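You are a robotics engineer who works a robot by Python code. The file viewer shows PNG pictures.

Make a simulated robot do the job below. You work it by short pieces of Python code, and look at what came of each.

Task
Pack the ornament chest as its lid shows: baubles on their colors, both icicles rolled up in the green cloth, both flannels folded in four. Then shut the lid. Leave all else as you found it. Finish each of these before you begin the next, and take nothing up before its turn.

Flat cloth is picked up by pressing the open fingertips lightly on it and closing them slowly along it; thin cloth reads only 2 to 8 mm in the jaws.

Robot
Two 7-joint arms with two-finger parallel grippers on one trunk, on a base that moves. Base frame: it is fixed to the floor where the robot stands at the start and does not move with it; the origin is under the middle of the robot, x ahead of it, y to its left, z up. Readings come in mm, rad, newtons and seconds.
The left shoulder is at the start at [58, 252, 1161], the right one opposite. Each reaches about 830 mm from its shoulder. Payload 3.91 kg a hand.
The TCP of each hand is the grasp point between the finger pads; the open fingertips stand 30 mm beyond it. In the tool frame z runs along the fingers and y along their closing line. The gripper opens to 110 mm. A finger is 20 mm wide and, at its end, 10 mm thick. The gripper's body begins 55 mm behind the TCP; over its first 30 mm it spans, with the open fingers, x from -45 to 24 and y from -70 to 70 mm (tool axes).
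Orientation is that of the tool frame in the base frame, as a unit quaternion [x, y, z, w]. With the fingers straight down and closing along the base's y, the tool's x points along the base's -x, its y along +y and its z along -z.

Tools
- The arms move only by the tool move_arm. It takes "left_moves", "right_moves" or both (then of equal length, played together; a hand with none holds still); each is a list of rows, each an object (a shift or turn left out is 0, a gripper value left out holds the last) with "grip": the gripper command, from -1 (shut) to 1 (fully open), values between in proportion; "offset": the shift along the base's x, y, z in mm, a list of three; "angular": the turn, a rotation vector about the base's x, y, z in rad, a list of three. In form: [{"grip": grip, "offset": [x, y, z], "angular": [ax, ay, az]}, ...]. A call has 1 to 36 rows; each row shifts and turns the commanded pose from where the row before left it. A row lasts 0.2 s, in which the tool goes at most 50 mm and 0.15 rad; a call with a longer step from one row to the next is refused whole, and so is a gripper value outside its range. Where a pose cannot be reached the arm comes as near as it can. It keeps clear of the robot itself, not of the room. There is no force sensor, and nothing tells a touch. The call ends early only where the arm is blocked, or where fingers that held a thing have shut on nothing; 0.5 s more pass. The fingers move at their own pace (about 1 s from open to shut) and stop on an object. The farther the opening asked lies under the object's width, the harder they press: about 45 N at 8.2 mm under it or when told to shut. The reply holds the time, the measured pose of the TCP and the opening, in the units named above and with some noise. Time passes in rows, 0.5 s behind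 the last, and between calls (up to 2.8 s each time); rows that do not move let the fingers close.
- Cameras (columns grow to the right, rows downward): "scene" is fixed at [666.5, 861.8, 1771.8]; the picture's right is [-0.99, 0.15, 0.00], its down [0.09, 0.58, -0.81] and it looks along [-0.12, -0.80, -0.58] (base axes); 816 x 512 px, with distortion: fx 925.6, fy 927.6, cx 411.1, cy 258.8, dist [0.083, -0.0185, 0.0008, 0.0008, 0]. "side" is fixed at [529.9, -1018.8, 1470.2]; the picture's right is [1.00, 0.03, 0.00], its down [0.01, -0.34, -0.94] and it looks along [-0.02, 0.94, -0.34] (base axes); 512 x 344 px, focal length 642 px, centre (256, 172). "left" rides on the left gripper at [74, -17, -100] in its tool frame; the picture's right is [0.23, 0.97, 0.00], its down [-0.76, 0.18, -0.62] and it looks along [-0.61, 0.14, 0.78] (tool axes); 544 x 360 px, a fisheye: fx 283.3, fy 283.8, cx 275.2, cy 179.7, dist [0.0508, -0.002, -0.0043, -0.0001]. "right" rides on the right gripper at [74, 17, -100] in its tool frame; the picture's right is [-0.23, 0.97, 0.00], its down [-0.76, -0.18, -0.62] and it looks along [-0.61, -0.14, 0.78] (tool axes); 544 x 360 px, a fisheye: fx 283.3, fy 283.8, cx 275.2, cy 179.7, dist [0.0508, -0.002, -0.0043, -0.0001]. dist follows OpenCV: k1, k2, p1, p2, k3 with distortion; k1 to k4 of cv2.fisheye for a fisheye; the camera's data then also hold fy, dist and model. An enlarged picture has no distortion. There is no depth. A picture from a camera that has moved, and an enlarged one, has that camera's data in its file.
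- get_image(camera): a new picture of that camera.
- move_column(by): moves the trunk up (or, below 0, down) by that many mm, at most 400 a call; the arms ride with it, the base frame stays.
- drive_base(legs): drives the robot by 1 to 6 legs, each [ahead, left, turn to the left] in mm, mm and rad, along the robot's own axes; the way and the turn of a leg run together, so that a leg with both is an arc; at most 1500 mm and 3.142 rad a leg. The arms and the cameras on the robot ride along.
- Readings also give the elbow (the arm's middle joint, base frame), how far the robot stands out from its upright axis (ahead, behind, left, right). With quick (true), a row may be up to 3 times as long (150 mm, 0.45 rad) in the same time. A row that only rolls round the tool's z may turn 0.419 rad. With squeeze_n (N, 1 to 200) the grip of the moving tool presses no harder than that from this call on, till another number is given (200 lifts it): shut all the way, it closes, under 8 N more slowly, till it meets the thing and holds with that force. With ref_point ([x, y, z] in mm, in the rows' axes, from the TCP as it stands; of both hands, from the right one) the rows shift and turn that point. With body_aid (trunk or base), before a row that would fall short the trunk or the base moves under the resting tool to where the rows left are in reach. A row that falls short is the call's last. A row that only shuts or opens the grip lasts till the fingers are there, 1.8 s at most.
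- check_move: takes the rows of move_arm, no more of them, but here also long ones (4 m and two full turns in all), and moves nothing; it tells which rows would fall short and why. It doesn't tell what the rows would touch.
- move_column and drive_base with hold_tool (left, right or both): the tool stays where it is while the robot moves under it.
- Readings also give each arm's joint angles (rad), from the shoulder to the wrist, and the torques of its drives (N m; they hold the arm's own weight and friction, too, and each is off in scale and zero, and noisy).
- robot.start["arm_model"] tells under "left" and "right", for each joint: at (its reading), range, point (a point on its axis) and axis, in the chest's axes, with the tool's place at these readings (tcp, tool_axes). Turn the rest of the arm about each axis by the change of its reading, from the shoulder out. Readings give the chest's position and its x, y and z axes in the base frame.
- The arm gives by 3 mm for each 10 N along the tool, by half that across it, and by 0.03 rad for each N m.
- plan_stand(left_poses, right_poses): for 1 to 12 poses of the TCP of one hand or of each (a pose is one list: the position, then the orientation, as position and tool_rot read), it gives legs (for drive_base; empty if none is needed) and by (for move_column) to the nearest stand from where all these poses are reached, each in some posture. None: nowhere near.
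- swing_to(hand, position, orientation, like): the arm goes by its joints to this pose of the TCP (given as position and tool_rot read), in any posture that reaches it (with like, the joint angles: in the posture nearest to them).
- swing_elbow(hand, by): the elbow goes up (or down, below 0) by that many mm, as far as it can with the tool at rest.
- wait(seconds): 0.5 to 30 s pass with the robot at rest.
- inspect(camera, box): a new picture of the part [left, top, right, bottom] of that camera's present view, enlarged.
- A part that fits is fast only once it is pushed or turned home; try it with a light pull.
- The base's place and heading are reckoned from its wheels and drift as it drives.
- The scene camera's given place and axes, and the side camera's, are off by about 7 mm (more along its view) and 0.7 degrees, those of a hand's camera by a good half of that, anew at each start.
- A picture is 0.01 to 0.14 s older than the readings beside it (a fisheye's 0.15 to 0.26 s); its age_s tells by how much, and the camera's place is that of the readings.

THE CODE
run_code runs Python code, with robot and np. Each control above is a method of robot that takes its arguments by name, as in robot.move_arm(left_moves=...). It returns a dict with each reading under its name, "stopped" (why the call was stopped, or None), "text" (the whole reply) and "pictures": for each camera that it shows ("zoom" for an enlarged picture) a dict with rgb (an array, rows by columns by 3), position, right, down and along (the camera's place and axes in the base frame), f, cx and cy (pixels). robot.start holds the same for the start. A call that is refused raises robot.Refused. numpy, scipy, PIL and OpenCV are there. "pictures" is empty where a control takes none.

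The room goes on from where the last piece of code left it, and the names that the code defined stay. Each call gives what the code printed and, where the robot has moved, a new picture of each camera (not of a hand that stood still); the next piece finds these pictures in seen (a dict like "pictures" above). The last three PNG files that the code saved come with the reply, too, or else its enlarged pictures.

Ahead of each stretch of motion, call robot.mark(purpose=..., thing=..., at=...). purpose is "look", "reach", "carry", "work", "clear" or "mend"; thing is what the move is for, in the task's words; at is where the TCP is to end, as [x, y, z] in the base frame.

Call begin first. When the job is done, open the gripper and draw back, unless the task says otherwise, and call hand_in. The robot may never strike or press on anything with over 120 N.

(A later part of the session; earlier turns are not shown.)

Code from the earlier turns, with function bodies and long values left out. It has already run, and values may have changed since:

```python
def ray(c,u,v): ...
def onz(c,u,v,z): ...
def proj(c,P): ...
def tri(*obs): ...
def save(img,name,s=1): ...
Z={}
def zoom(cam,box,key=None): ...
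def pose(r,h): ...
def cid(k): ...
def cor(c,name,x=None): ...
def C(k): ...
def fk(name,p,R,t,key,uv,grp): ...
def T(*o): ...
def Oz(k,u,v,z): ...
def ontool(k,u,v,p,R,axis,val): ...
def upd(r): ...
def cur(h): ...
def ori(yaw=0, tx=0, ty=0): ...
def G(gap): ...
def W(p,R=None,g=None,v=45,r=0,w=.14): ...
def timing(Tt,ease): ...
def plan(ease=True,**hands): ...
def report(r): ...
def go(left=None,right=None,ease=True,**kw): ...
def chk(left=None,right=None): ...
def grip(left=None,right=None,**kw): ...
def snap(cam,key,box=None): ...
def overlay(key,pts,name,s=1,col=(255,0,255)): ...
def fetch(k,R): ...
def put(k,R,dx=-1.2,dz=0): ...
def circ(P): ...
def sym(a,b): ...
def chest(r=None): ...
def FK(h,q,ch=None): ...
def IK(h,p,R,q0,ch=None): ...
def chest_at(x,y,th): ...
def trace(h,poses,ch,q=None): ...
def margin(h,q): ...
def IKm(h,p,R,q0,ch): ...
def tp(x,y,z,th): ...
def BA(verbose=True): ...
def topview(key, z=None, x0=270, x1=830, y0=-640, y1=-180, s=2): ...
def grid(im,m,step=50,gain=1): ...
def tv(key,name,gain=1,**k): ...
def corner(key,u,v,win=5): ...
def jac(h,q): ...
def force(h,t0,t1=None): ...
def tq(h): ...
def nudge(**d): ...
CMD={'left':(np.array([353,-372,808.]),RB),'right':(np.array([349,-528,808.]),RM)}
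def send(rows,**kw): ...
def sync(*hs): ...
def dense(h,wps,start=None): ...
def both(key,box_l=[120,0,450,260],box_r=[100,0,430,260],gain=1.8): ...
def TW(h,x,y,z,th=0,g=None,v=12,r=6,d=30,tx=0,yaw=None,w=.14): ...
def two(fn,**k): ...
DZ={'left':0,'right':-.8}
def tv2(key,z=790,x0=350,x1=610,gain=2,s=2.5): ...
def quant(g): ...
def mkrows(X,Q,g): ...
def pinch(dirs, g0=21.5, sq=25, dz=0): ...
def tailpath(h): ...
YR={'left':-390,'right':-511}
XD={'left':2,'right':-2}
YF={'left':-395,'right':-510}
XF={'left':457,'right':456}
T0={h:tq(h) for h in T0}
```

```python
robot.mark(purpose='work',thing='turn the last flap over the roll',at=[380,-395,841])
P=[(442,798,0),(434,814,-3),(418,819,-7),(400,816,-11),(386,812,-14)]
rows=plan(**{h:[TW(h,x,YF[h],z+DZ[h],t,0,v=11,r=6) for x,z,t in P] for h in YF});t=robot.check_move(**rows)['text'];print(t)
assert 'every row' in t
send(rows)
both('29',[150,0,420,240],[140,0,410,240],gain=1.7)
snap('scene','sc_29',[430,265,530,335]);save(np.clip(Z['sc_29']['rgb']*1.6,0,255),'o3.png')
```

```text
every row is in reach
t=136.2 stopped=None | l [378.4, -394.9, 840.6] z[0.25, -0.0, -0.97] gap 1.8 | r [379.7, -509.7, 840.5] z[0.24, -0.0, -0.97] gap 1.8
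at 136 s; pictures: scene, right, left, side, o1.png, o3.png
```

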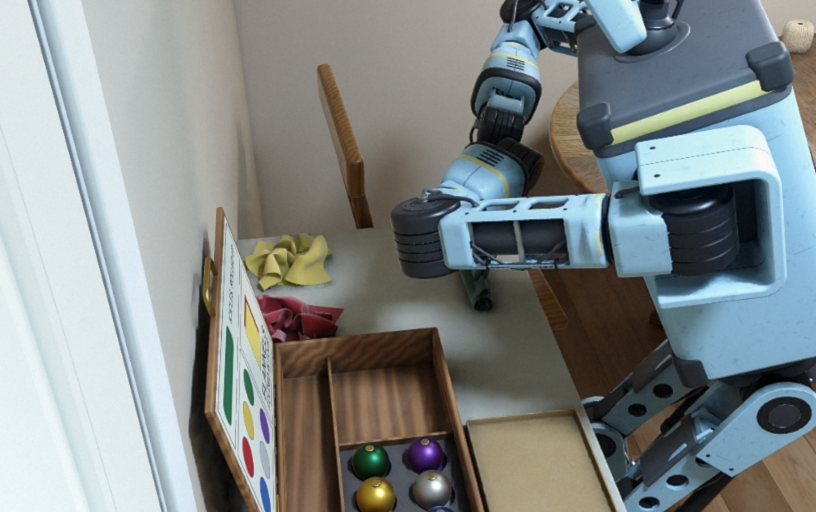

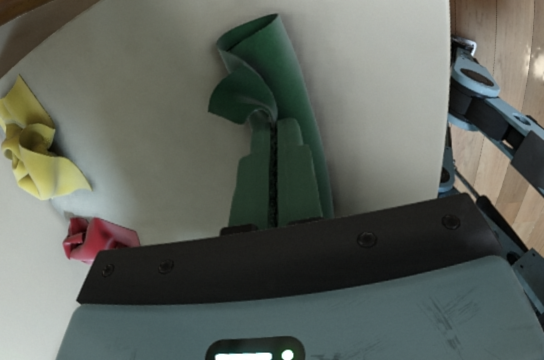

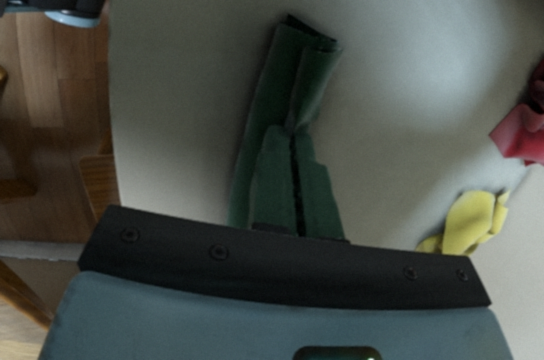

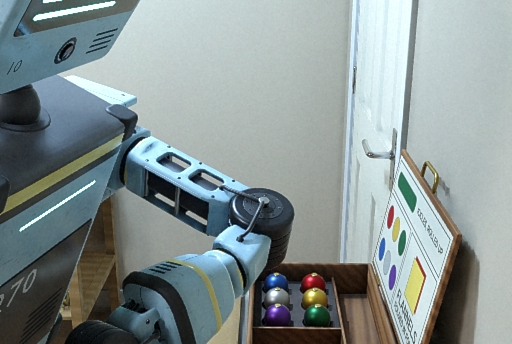

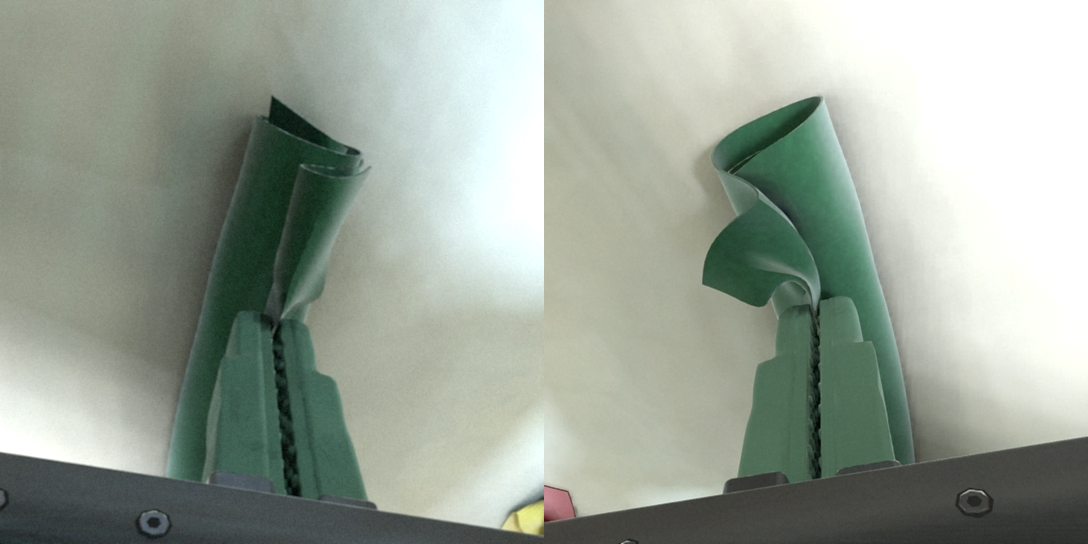

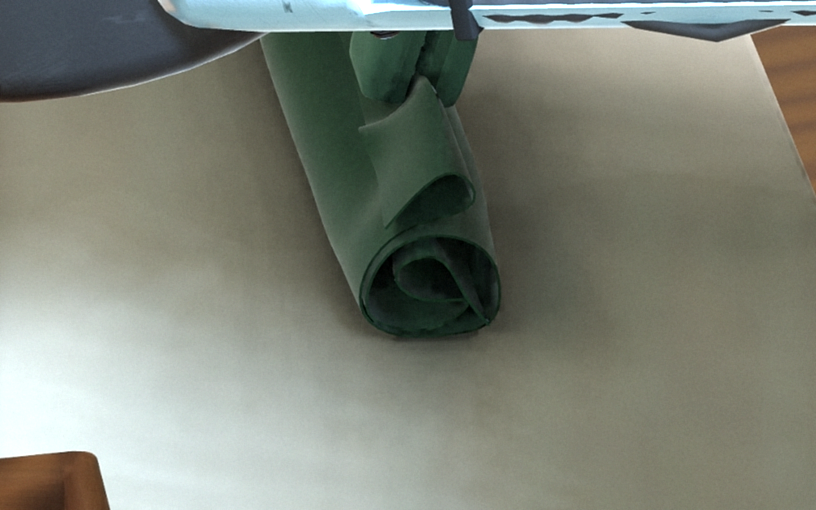

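```python
P=[(372,811,-8),(360,807,-4)]
rows=plan(**{h:[TW(h,x,YF[h],z+DZ[h],t,0,v=9,r=5) for x,z,t in P] for h in YF});t=robot.check_move(**rows)['text'];print(t)
assert 'every row' in t
send(rows)
snap('scene','sc_30',[440,265,540,335]);save(np.clip(Z['sc_30']['rgb']*1.6,0,255),'o3.png')
both('30',[150,0,420,240],[140,0,410,240],gain=1.7)
```

```text
every row is in reach
t=137.4 stopped=None | l [357.9, -394.6, 836.4] z[0.07, -0.0, -1.0] gap 1.8 | r [358.8, -509.9, 836.0] z[0.07, 0.0, -1.0] gap 1.8
at 137 s; pictures: scene, right, left, side, o3.png, o1.png
```

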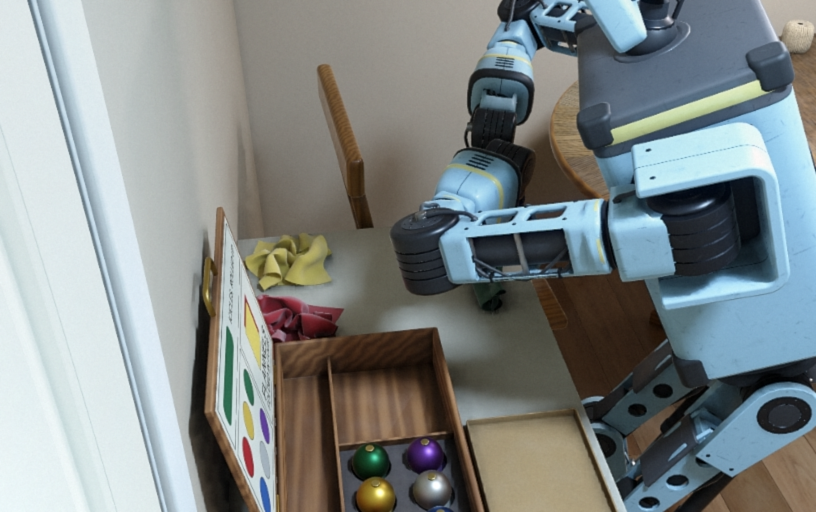

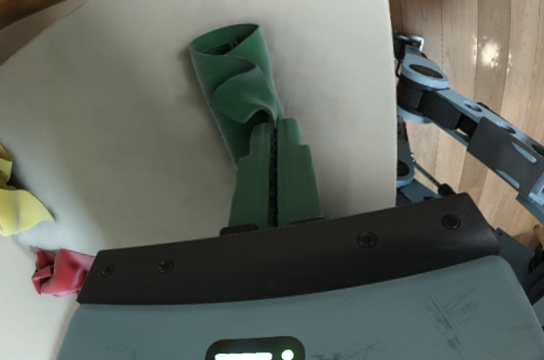

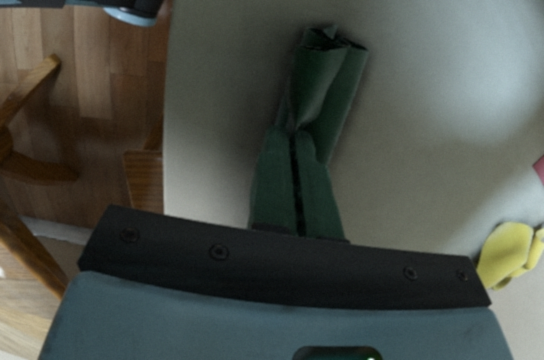

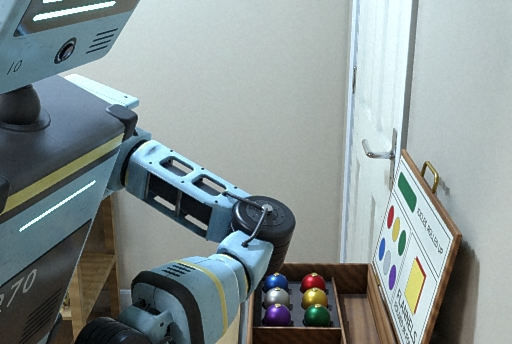

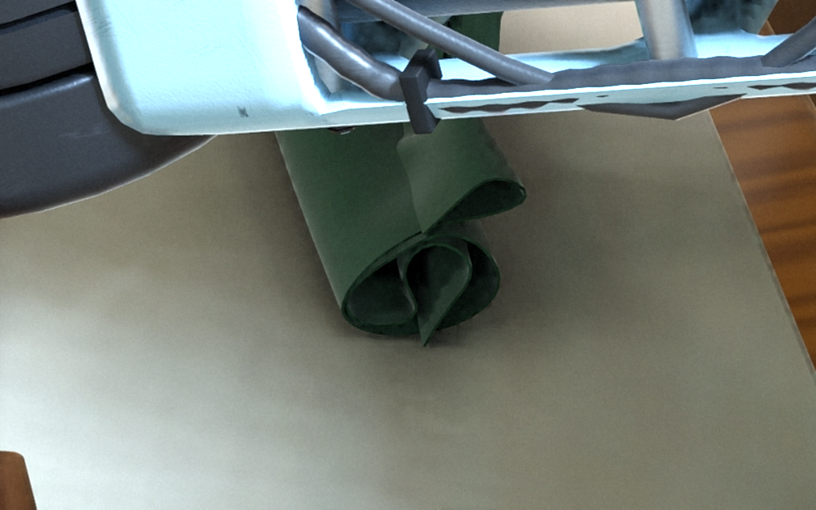

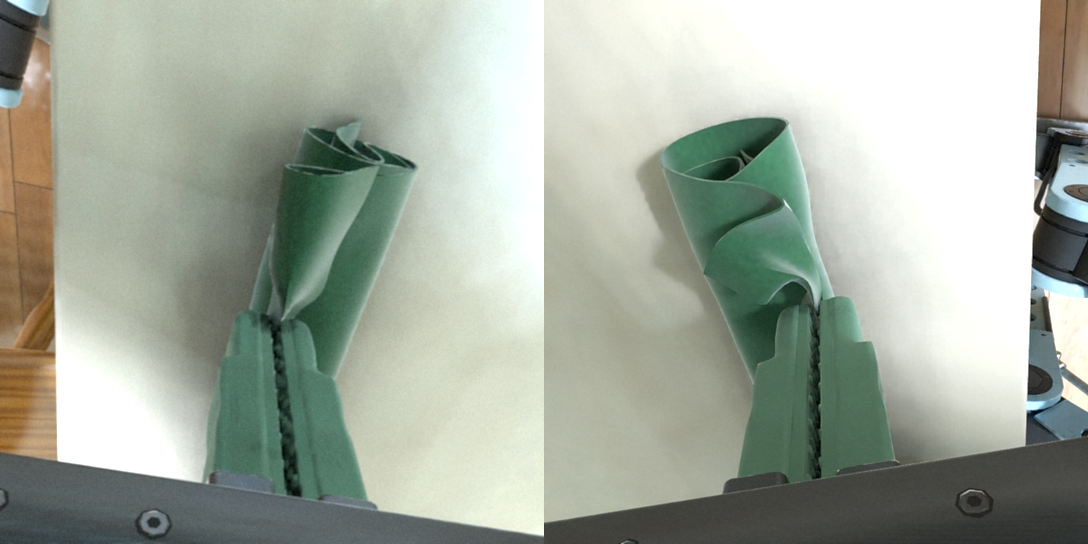

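```python
robot.mark(purpose='clear',thing='rolled green cloth',at=[372,-450,850])
send({h+'_moves':[dict(offset=[-3,0,0],grip=G(15)),dict(offset=[-4,0,0]),dict(offset=[-7,0,0],angular=[0,.035,0]),dict(offset=[-8,0,0],angular=[0,.035,0]),dict(offset=[-5,0,4])] for h in YF})
print(CMD['left'][0],CMD['right'][0])
robot.mark(purpose='reach',thing='rolled green cloth',at=[372,-450,813])
L=[TW('left',332,-395,832,2,15,v=20,r=12),TW('left',360,-410,842,2,40,v=30,r=15),TW('left',372,-450,835,0,58,v=30,r=10),TW('left',372,-450,818,0,58,v=20)]
Rr=[TW('right',336,-512,832,4,15,v=20,r=12),TW('right',365,-560,860,4,30,v=40,r=20),TW('right',410,-610,905,2,44,v=45,r=10),TW('right',430,-620,930,0,44,v=40)]
rows=plan(left=L,right=Rr);t=robot.check_move(**rows)['text'];print(t)
assert 'every row' in t
send(rows)
snap('left','l_31');snap('right','r_31');tv2('31',z=795,x0=310,x1=450,gain=1.8)
snap('scene','sc_31',[440,265,540,335]);save(np.clip(Z['sc_31']['rgb']*1.6,0,255),'o3.png')
```

```text
t=138.9 stopped=None | l [331.2, -394.7, 840.8] z[0.0, 0.0, -1.0] gap 14.8 | r [332.1, -510.0, 840.0] z[-0.0, 0.0, -1.0] gap 14.8
[ 330.91 -395.    840.93] [ 330.91 -510.    840.13]
every row is in reach
t=140.9 stopped=None | l [371.4, -450.4, 847.1] z[0.0, -0.0, -1.0] gap 58.3 | r [430.3, -620.0, 959.9] z[-0.0, -0.0, -1.0] gap 43.9
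at 141 s; pictures: scene, right, left, side, o2.png, o3.png
```

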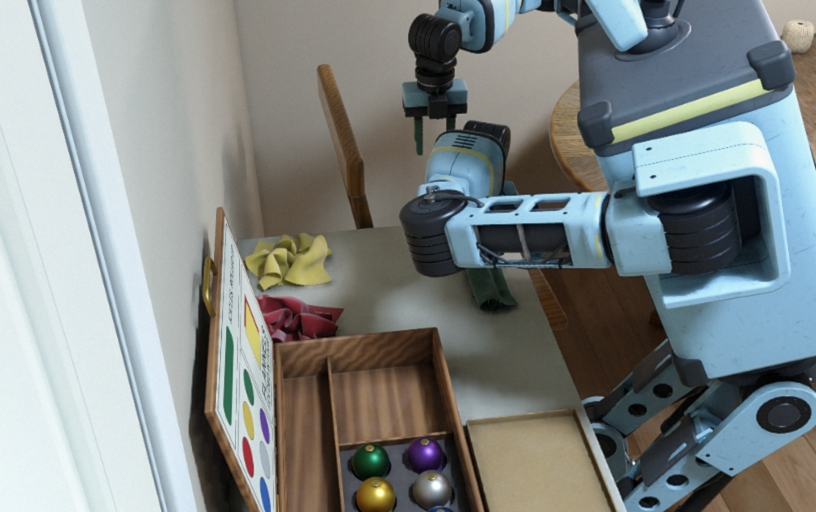

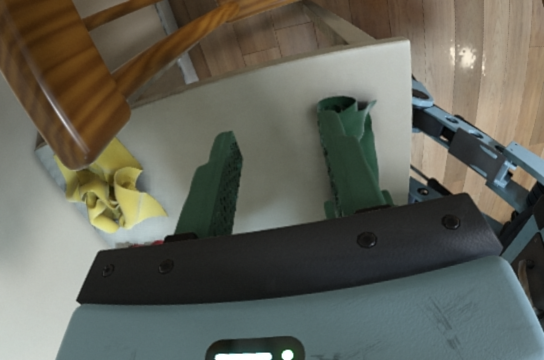

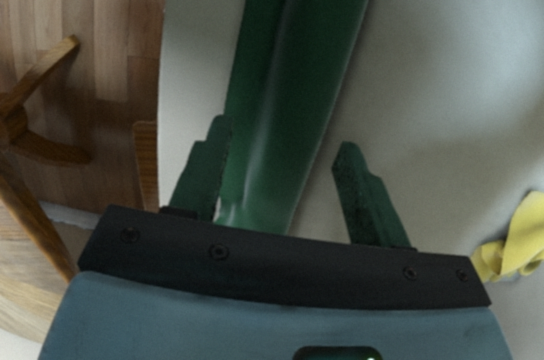

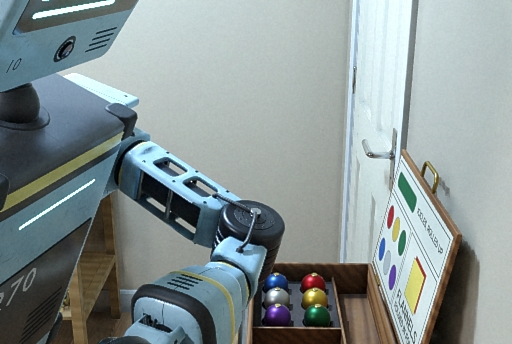

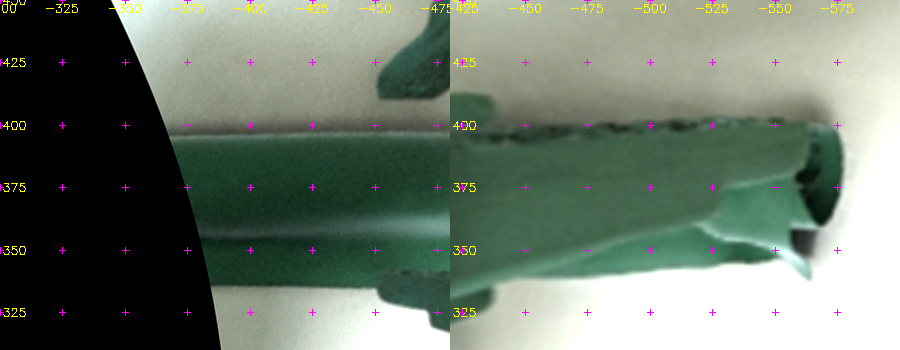

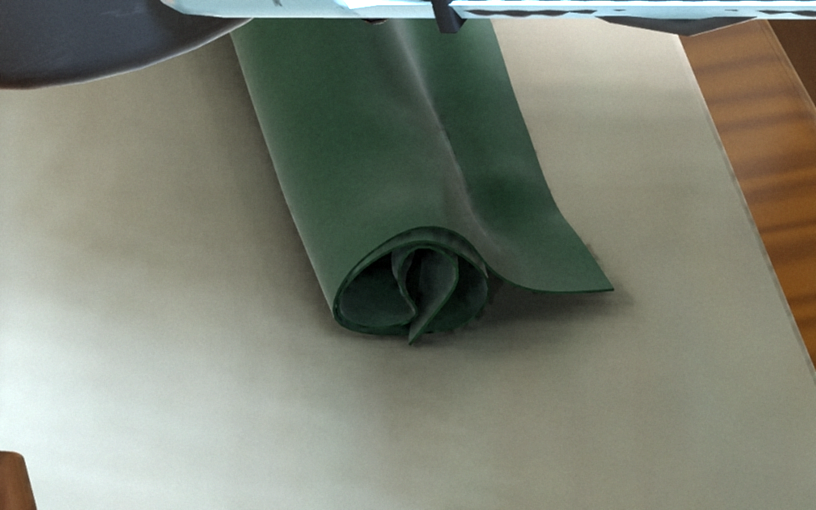

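```python
sync()
go(left=[TW('left',376,-451,783.5,0,58,v=14)])
send(dict(left_moves=[dict(offset=[.3,0,.1],grip=G(46)),dict(offset=[.3,0,0],grip=G(38)),dict(grip=-1)]),squeeze_n=9)
snap('left','l_32');snap('right','r_32',[250,60,450,260])
robot.mark(purpose='carry',thing='rolled-up icicles to the long bay',at=[691,-25,825])
go(left=[TW('left',377,-451,812,0,0,v=14)])
snap('scene','sc_32',[440,255,540,325]);save(np.clip(Z['sc_32']['rgb']*1.6,0,255),'o3.png')
snap('right','r_32b',[250,60,450,260]);save(np.hstack([Z['r_32']['rgb'],Z['r_32b']['rgb']]),'o2.png')
```

```text
t=141.9 stopped=None | l [377.0, -450.5, 813.4] z[0.0, -0.0, -1.0] gap 58.3 | r [430.5, -620.0, 959.8] z[-0.0, -0.0, -1.0] gap 43.9
t=145.7 stopped=None | l [377.2, -450.4, 814.5] z[-0.0, -0.0, -1.0] gap 15.5 | r [430.4, -620.0, 959.8] z[-0.0, -0.0, -1.0] gap 43.9
t=146.9 stopped=None | l [377.0, -450.1, 842.6] z[-0.0, -0.0, -1.0] gap 15.5 | r [430.4, -620.0, 959.8] z[-0.0, -0.0, -1.0] gap 43.9
at 147 s; pictures: scene, left, side, o3.png, o2.png
```

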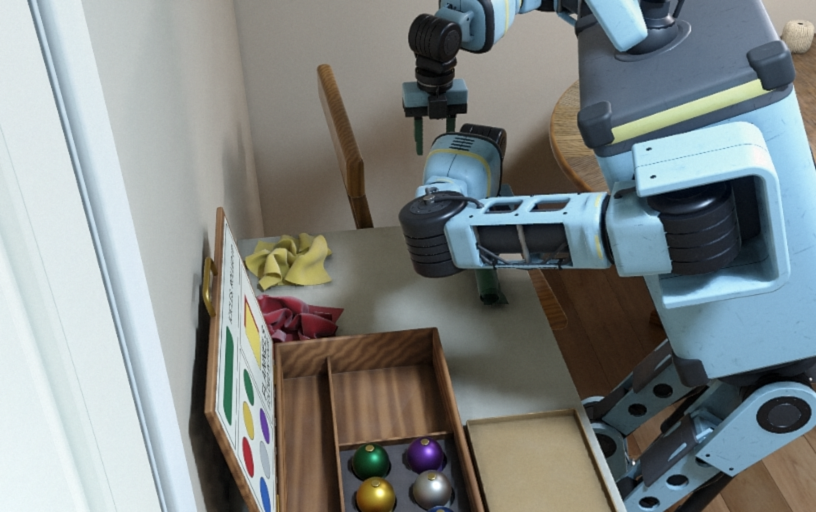

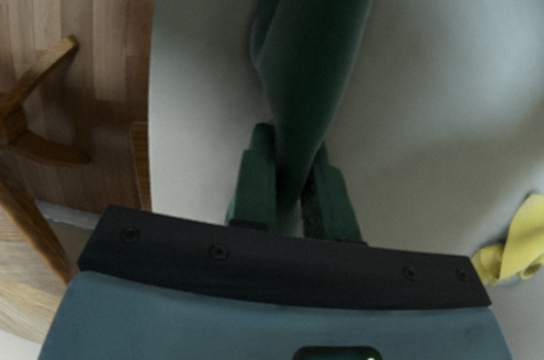

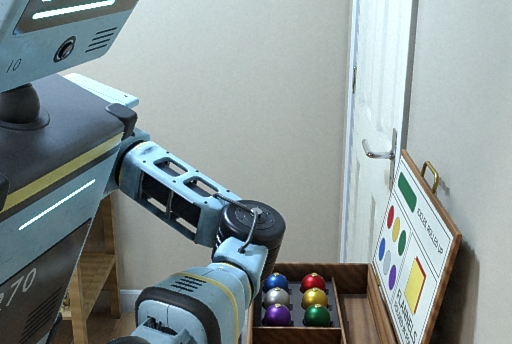

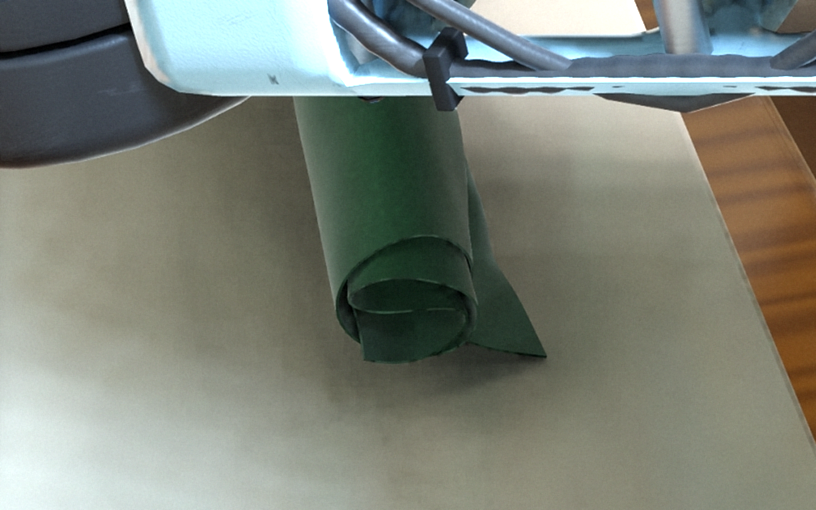

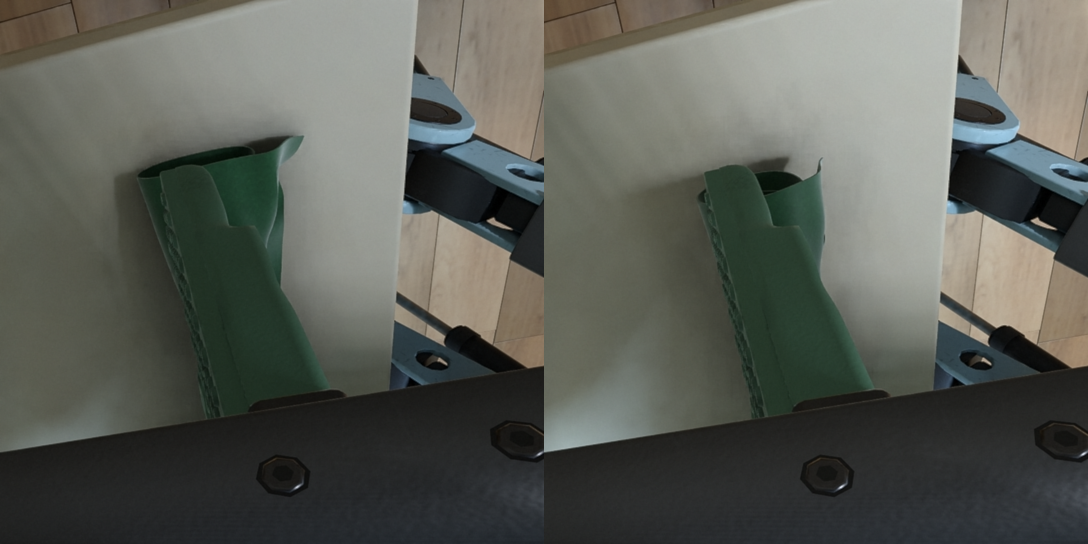

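```python
snap('left','l_33')
a=np.hstack([Z['l_32']['rgb'][:260,150:430],Z['l_33']['rgb'][:260,150:430]]);save(255*np.clip(a/255*2.2,0,1)**.8,'o1.png',2)
snap('scene','sc_33',[420,190,540,320]);save(np.clip(Z['sc_33']['rgb']*1.6,0,255),'o3.png')
snap('right','r_33',[290,80,400,190]);save(np.clip(Z['r_33']['rgb']*1.6,0,255),'o2.png')
print(Oz('sc_32',405,360,779),Oz('sc_32',405,360,790),Oz('sc_32',405,360,805),Oz('sc_31',410,333,779))
print(Oz('r_32b',778-544,172,779),Oz('r_32b',778-544,172,800),Oz('r_32',200,152,779))
```

```text
[ 376.8 -351.1  779. ] [ 380.  -337.6  790. ] [ 384.4 -319.1  805. ] [ 379.1 -334.4  779. ]
[ 367.2 -546.3  779. ] [ 370.7 -557.3  800. ] [ 381.3 -559.8  779. ]
at 147 s; pictures: o1.png, o3.png, o2.png
```

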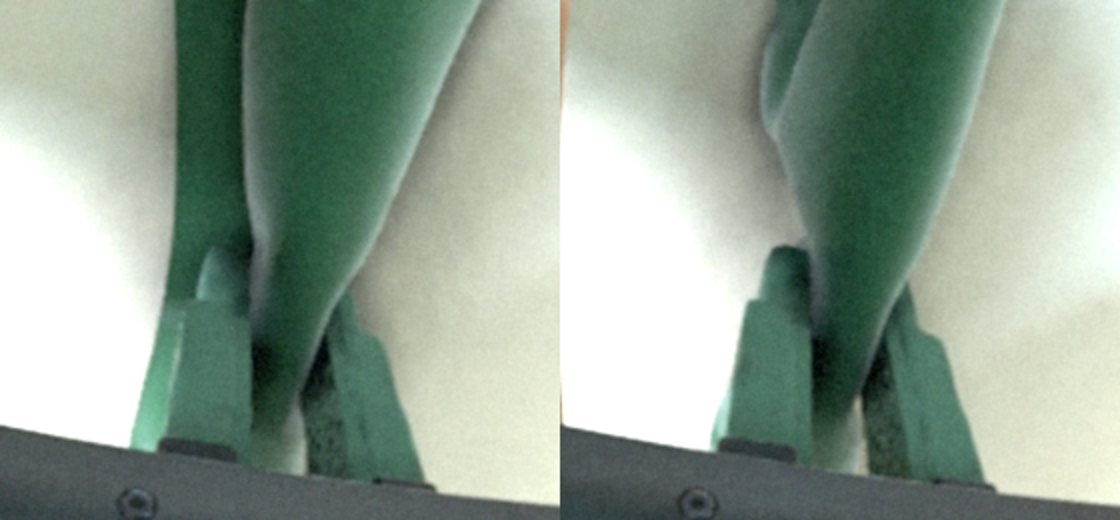

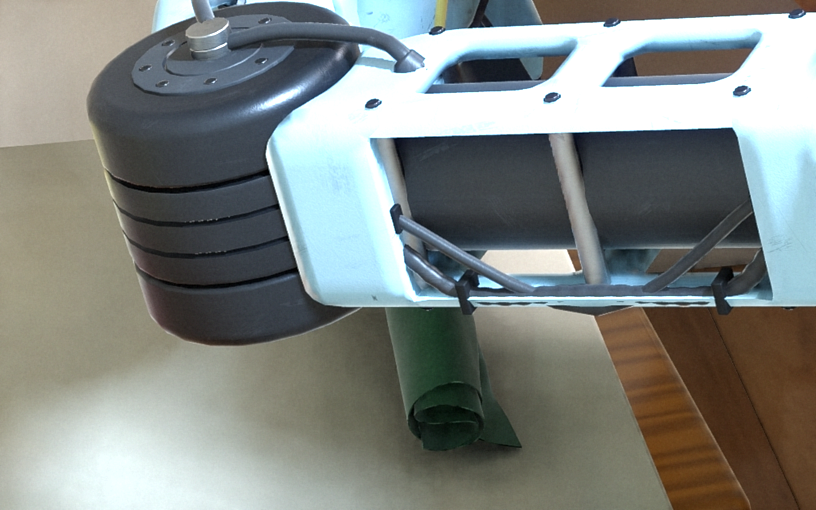

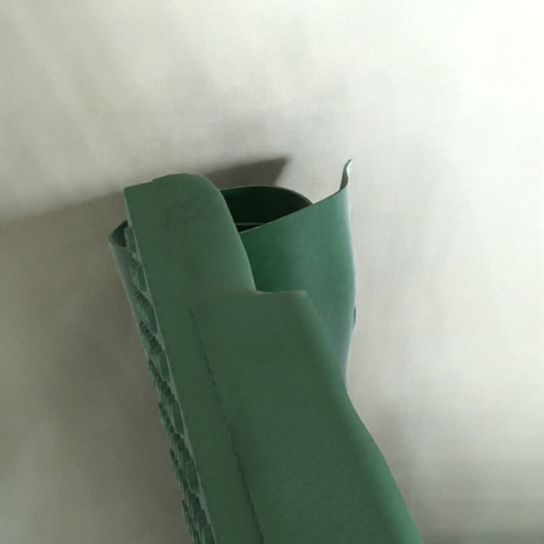

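```python
L=[TW('left',385,-448,905,0,0,v=28,r=50),TW('left',640,-130,915,-12,0,v=42,r=70),TW('left',696,-23,905,-15,0,v=30,r=25),TW('left',698,-23,862,-15,0,v=20)]
rows=plan(left=L);t=robot.check_move(**rows)['text'];print(t)
assert 'every row' in t
send(rows,squeeze_n=13)
snap('side','sd_34',[270,215,420,344]);snap('scene','sc_34',[220,320,420,512]);snap('left','l_34')
save(np.clip(Z['sd_34']['rgb']*1.3,0,255),'o1.png',2);save(np.clip(Z['sc_34']['rgb']*1.3,0,255),'o2.png')
```

```text
every row is in reach
t=151.4 stopped=None | l [690.3, -23.1, 890.8] z[0.26, -0.0, -0.97] gap 15.5 | r [430.5, -620.0, 959.8] z[-0.0, -0.0, -1.0] gap 43.9
at 152 s; pictures: scene, left, side, o1.png, o2.png
```

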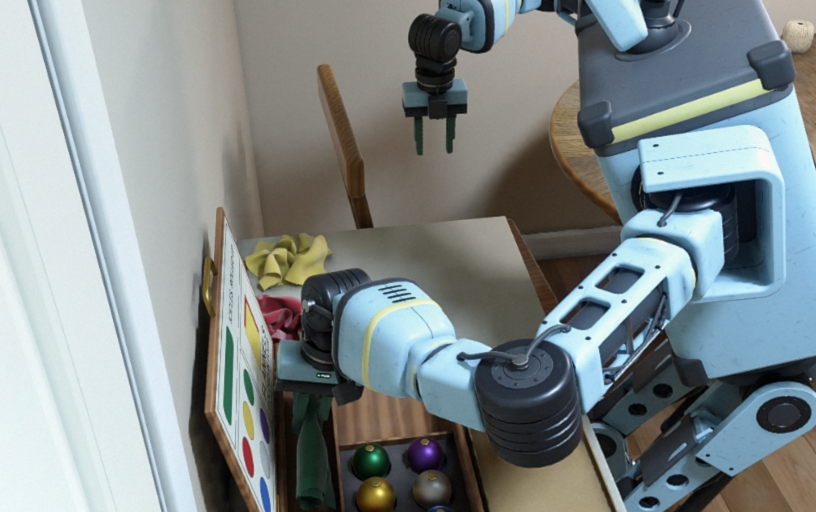

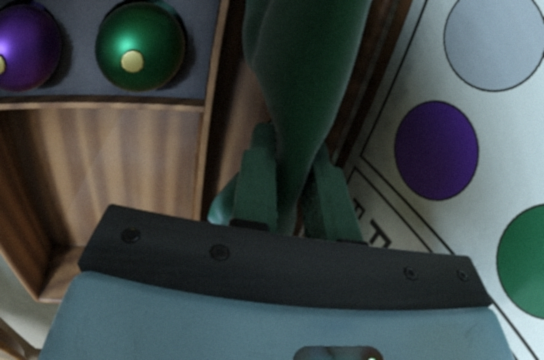

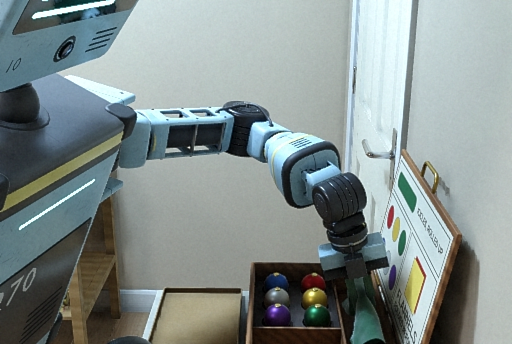

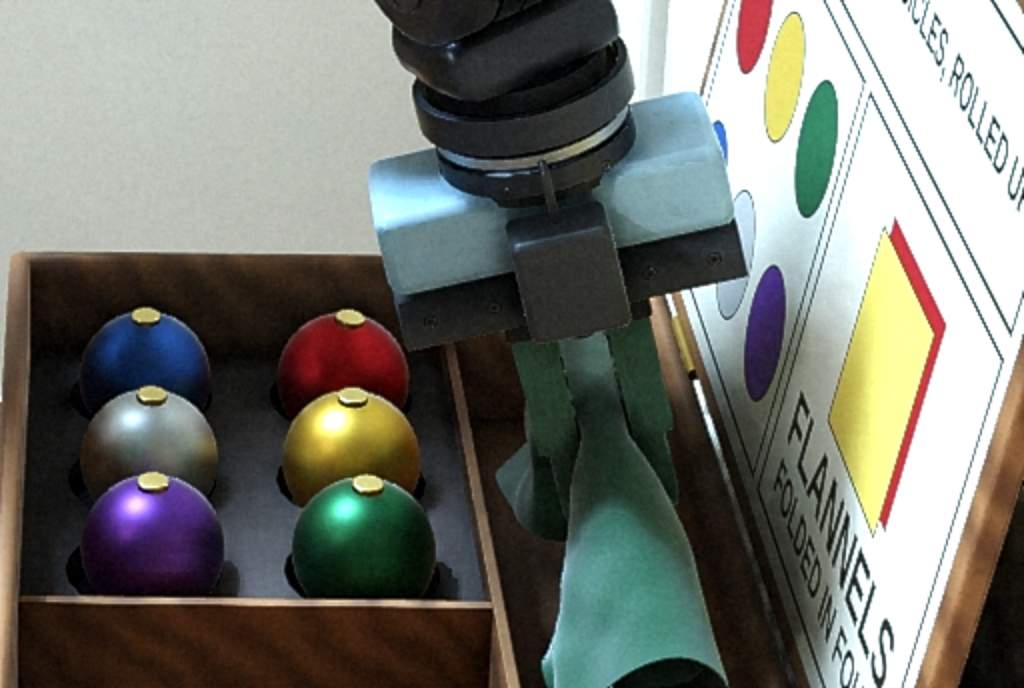

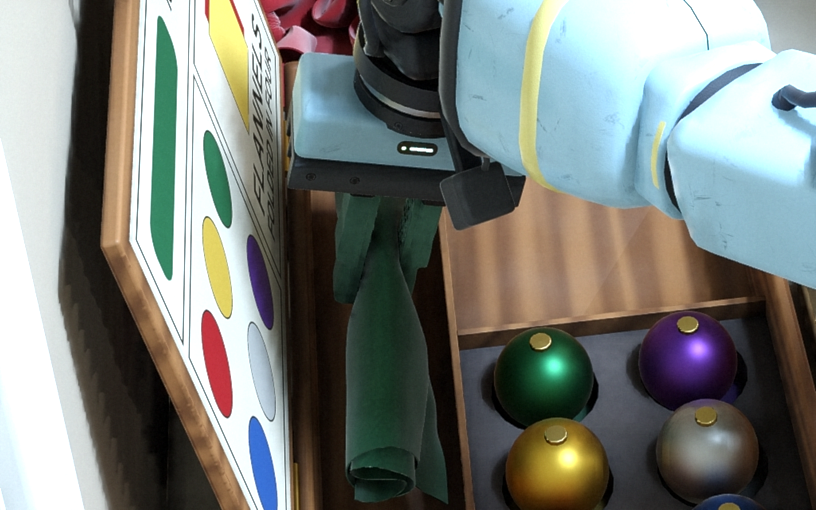

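```python
p,R=cur('left')
def hand_pts(p,R,g):
    return [p+R.apply([x,s*y,z]) for x in(-10,10) for s in(-1,1) for y,z in((g/2+10,30),(g/2+15,2))]+[p+R.apply([x,s*57,-55]) for x in(-18,18) for s in(-1,1)]
ch_pts=[[x,y,z] for y in(-150,-100,-28,50,100) for x,z in((657.5,822.5),(726.5,852),(735,852))]
overlay('sd_34',hand_pts(p,R,15.5)+ch_pts,'o1.png',2);overlay('sc_34',hand_pts(p,R,15.5)+ch_pts,'o2.png',1)
```

```text
at 152 s; pictures: o1.png, o2.png
```

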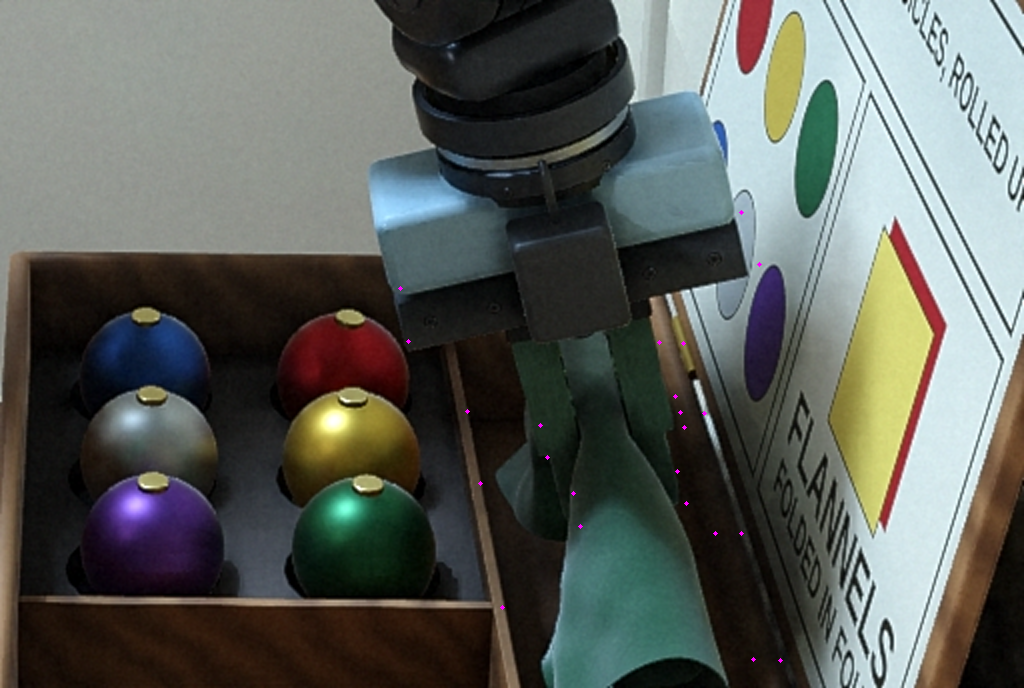

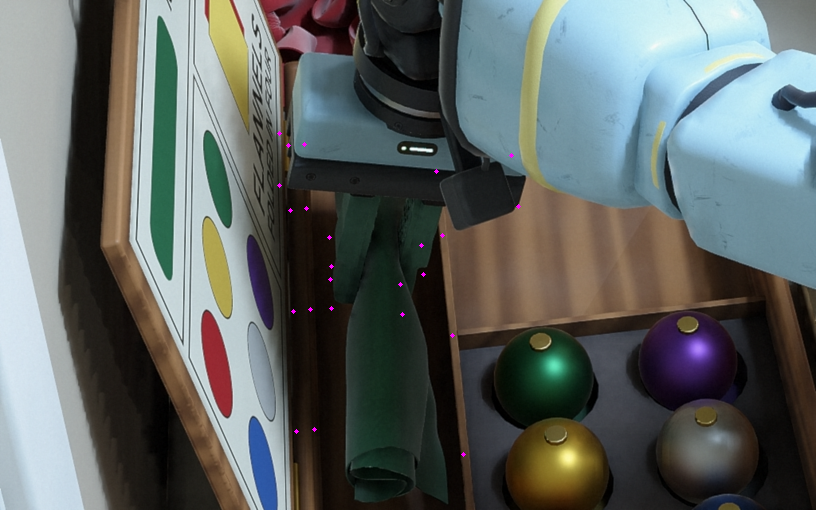

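```python
T0['left']=tq('left')
go(left=[TW('left',702,-23,815,-15,0,v=22,r=5),TW('left',700.5,-23,792.5,-15,0,v=10)])
print(force('left',T0['left']))
robot.mark(purpose='clear',thing='rolled-up icicles',at=[660,-23,920])
grip(left=23)
go(left=[TW('left',697,-23,806,-15,23,v=8,r=4),TW('left',691,-23,832,-15,31,v=14,r=8),TW('left',680,-23,880,-13,31,v=30)])
snap('side','sd_35',[290,245,410,344]);snap('scene','sc_35',[240,340,400,512])
save(np.clip(Z['sd_35']['rgb']*1.6,0,255),'o1.png',2);save(np.clip(Z['sc_35']['rgb']*1.6,0,255),'o2.png')
```

```text
t=153.3 stopped=None | l [693.2, -22.5, 821.7] z[0.26, -0.0, -0.97] gap 15.5 | r [430.4, -620.1, 959.7] z[-0.0, -0.0, -1.0] gap 43.9
[-0.4 -0.3  1. ]
t=153.8 stopped=None | l [693.3, -22.4, 821.6] z[0.26, -0.0, -0.97] gap 22.3 | r [430.4, -620.0, 959.7] z[-0.0, -0.0, -1.0] gap 43.9
t=155.7 stopped=None | l [673.1, -22.6, 910.2] z[0.23, 0.0, -0.97] gap 30.6 | r [430.4, -620.0, 959.7] z[-0.0, -0.0, -1.0] gap 43.9
at 156 s; pictures: scene, left, side, o1.png, o2.png
```

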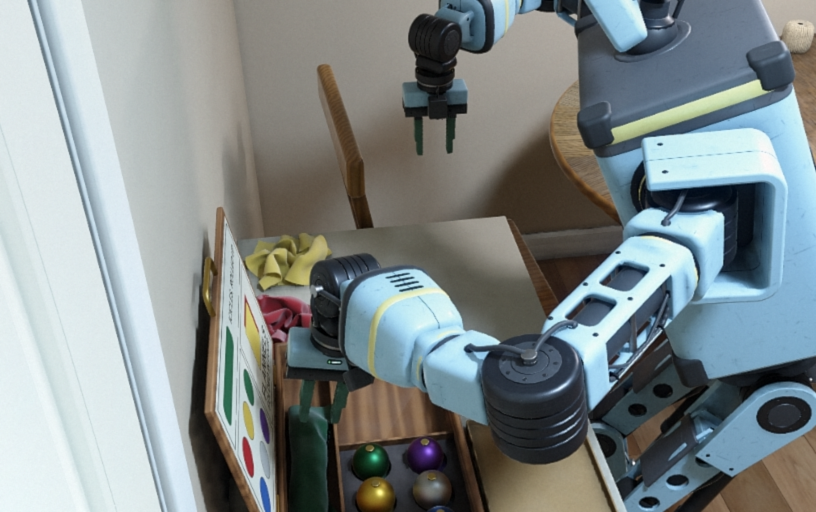

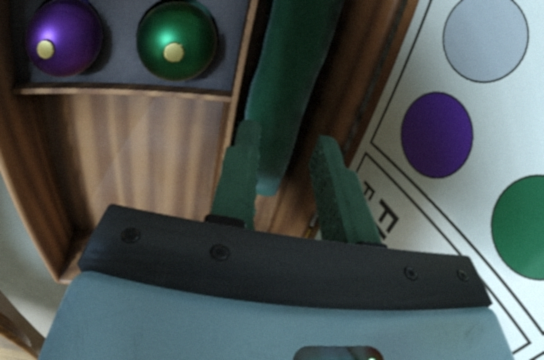

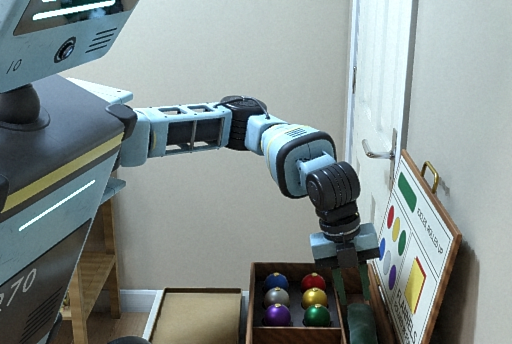

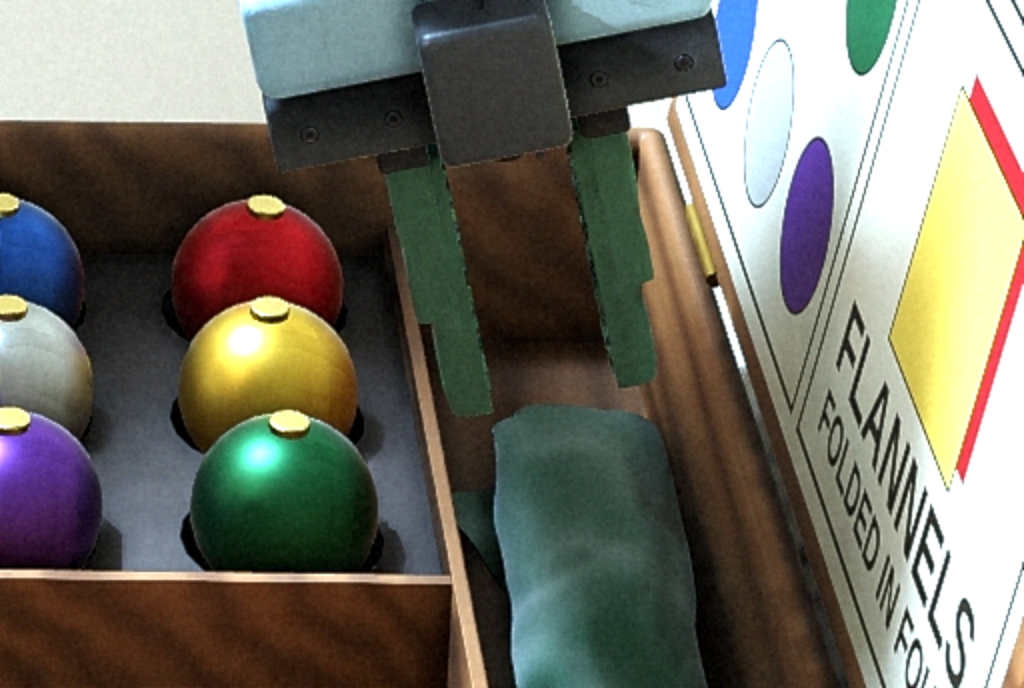

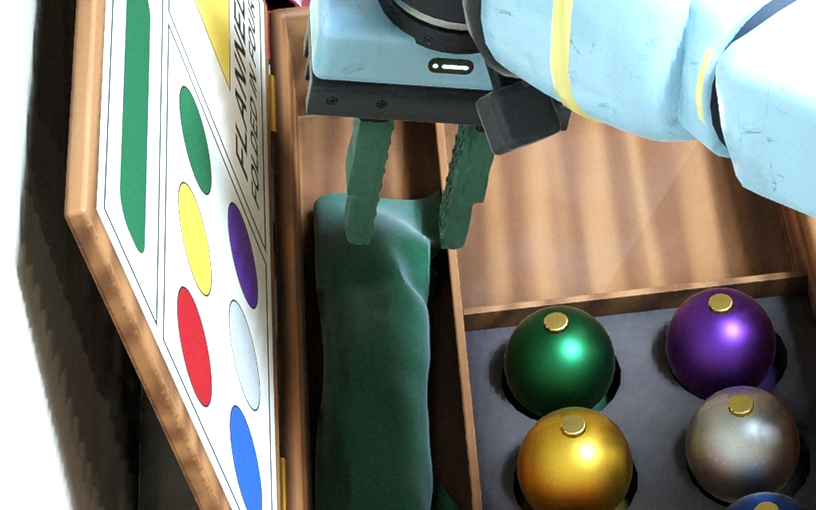

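```python
def bright(im,g=1.5,gam=.8): return 255*np.clip(np.asarray(im,float)/255*g,0,1)**gam
save(bright(Z['l_5b']['rgb'][120:470,30:440],1.3),'o1.png',2.6)
save(bright(Z['sc_cl']['rgb'][110:430,20:320],1.2),'o2.png',3)
snap('scene','sc_36',[240,225,350,300]);save(bright(Z['sc_36']['rgb'],1.1),'o3.png',1.3)
```

```text
at 156 s; pictures: o1.png, o2.png, o3.png
```

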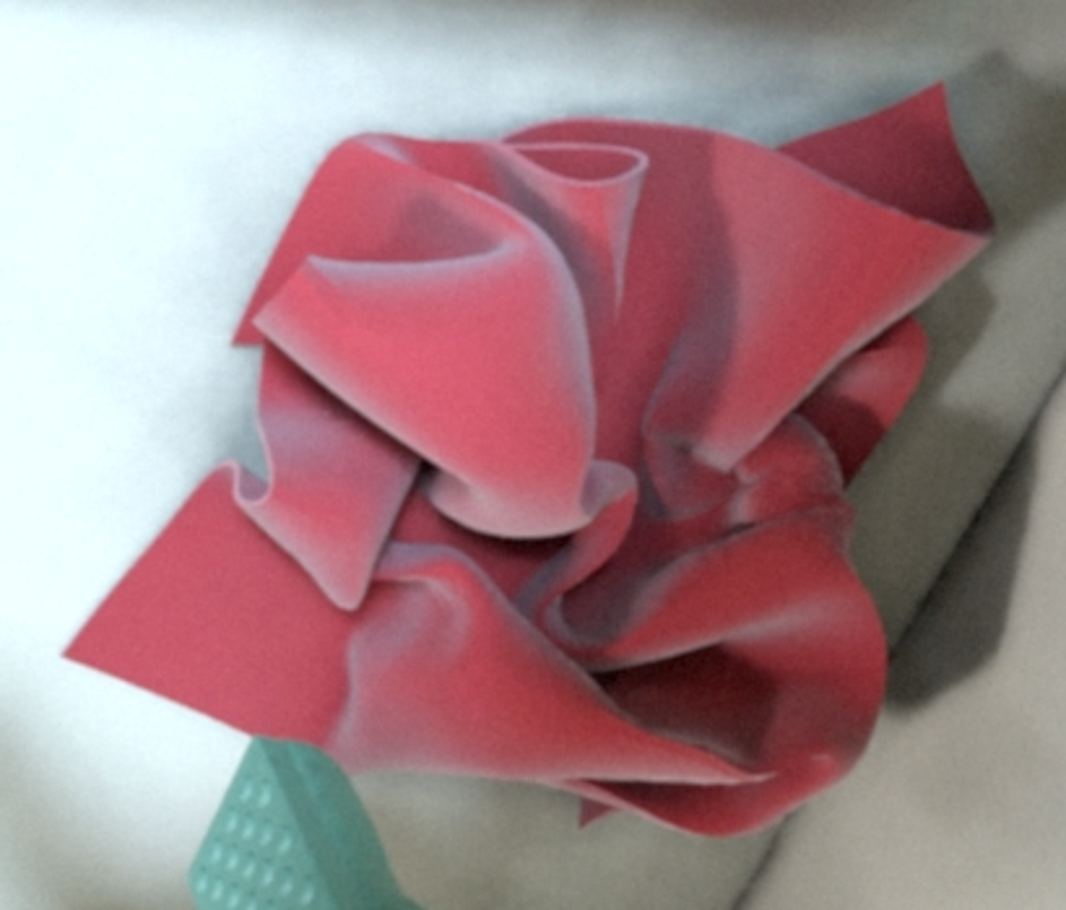

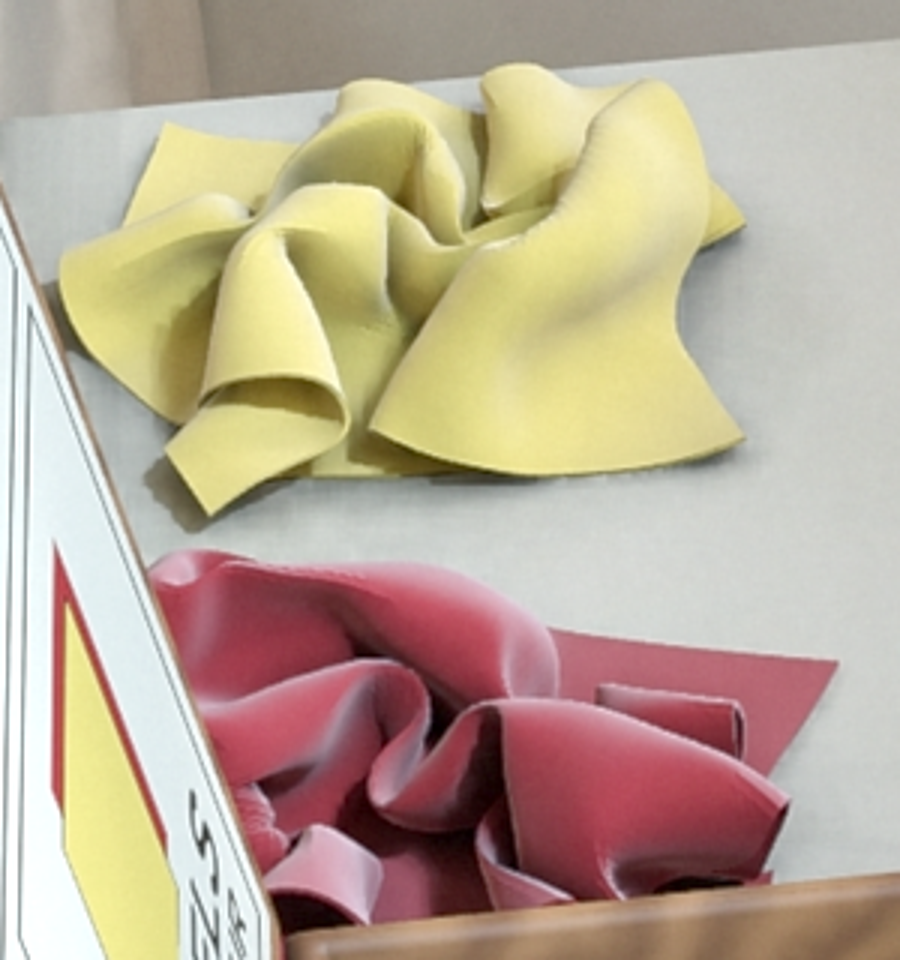

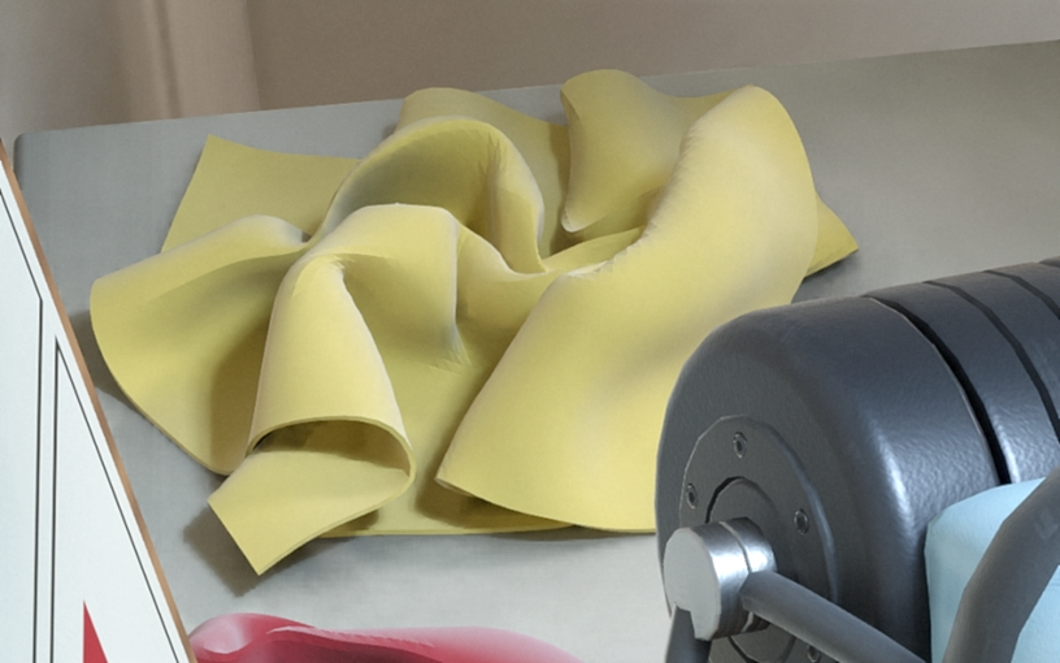

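```python
sync()
robot.mark(purpose='reach',thing='red flannel',at=[650,-265,925])
go(left=[TW('left',660,-90,900,-6,31,v=40,r=30),TW('left',650,-265,895,0,31,v=40)])
snap('left','l_37',[230,20,480,260]);snap('left','l_37w');save(bright(Z['l_37']['rgb'],1.5),'o1.png',2)
tv('l_37w','o2.png',1.8,z=781,x0=590,x1=820,y0=-440,y1=-210,s=4)
tv('l_5b','o3.png',1.5,z=781,x0=590,x1=820,y0=-440,y1=-210,s=4)
```

```text
t=157.6 stopped=None | l [650.7, -265.4, 924.3] z[-0.0, 0.0, -1.0] gap 30.6 | r [430.4, -620.0, 959.8] z[-0.0, -0.0, -1.0] gap 43.9
at 158 s; pictures: scene, left, side, o1.png, o2.png, o3.png
```

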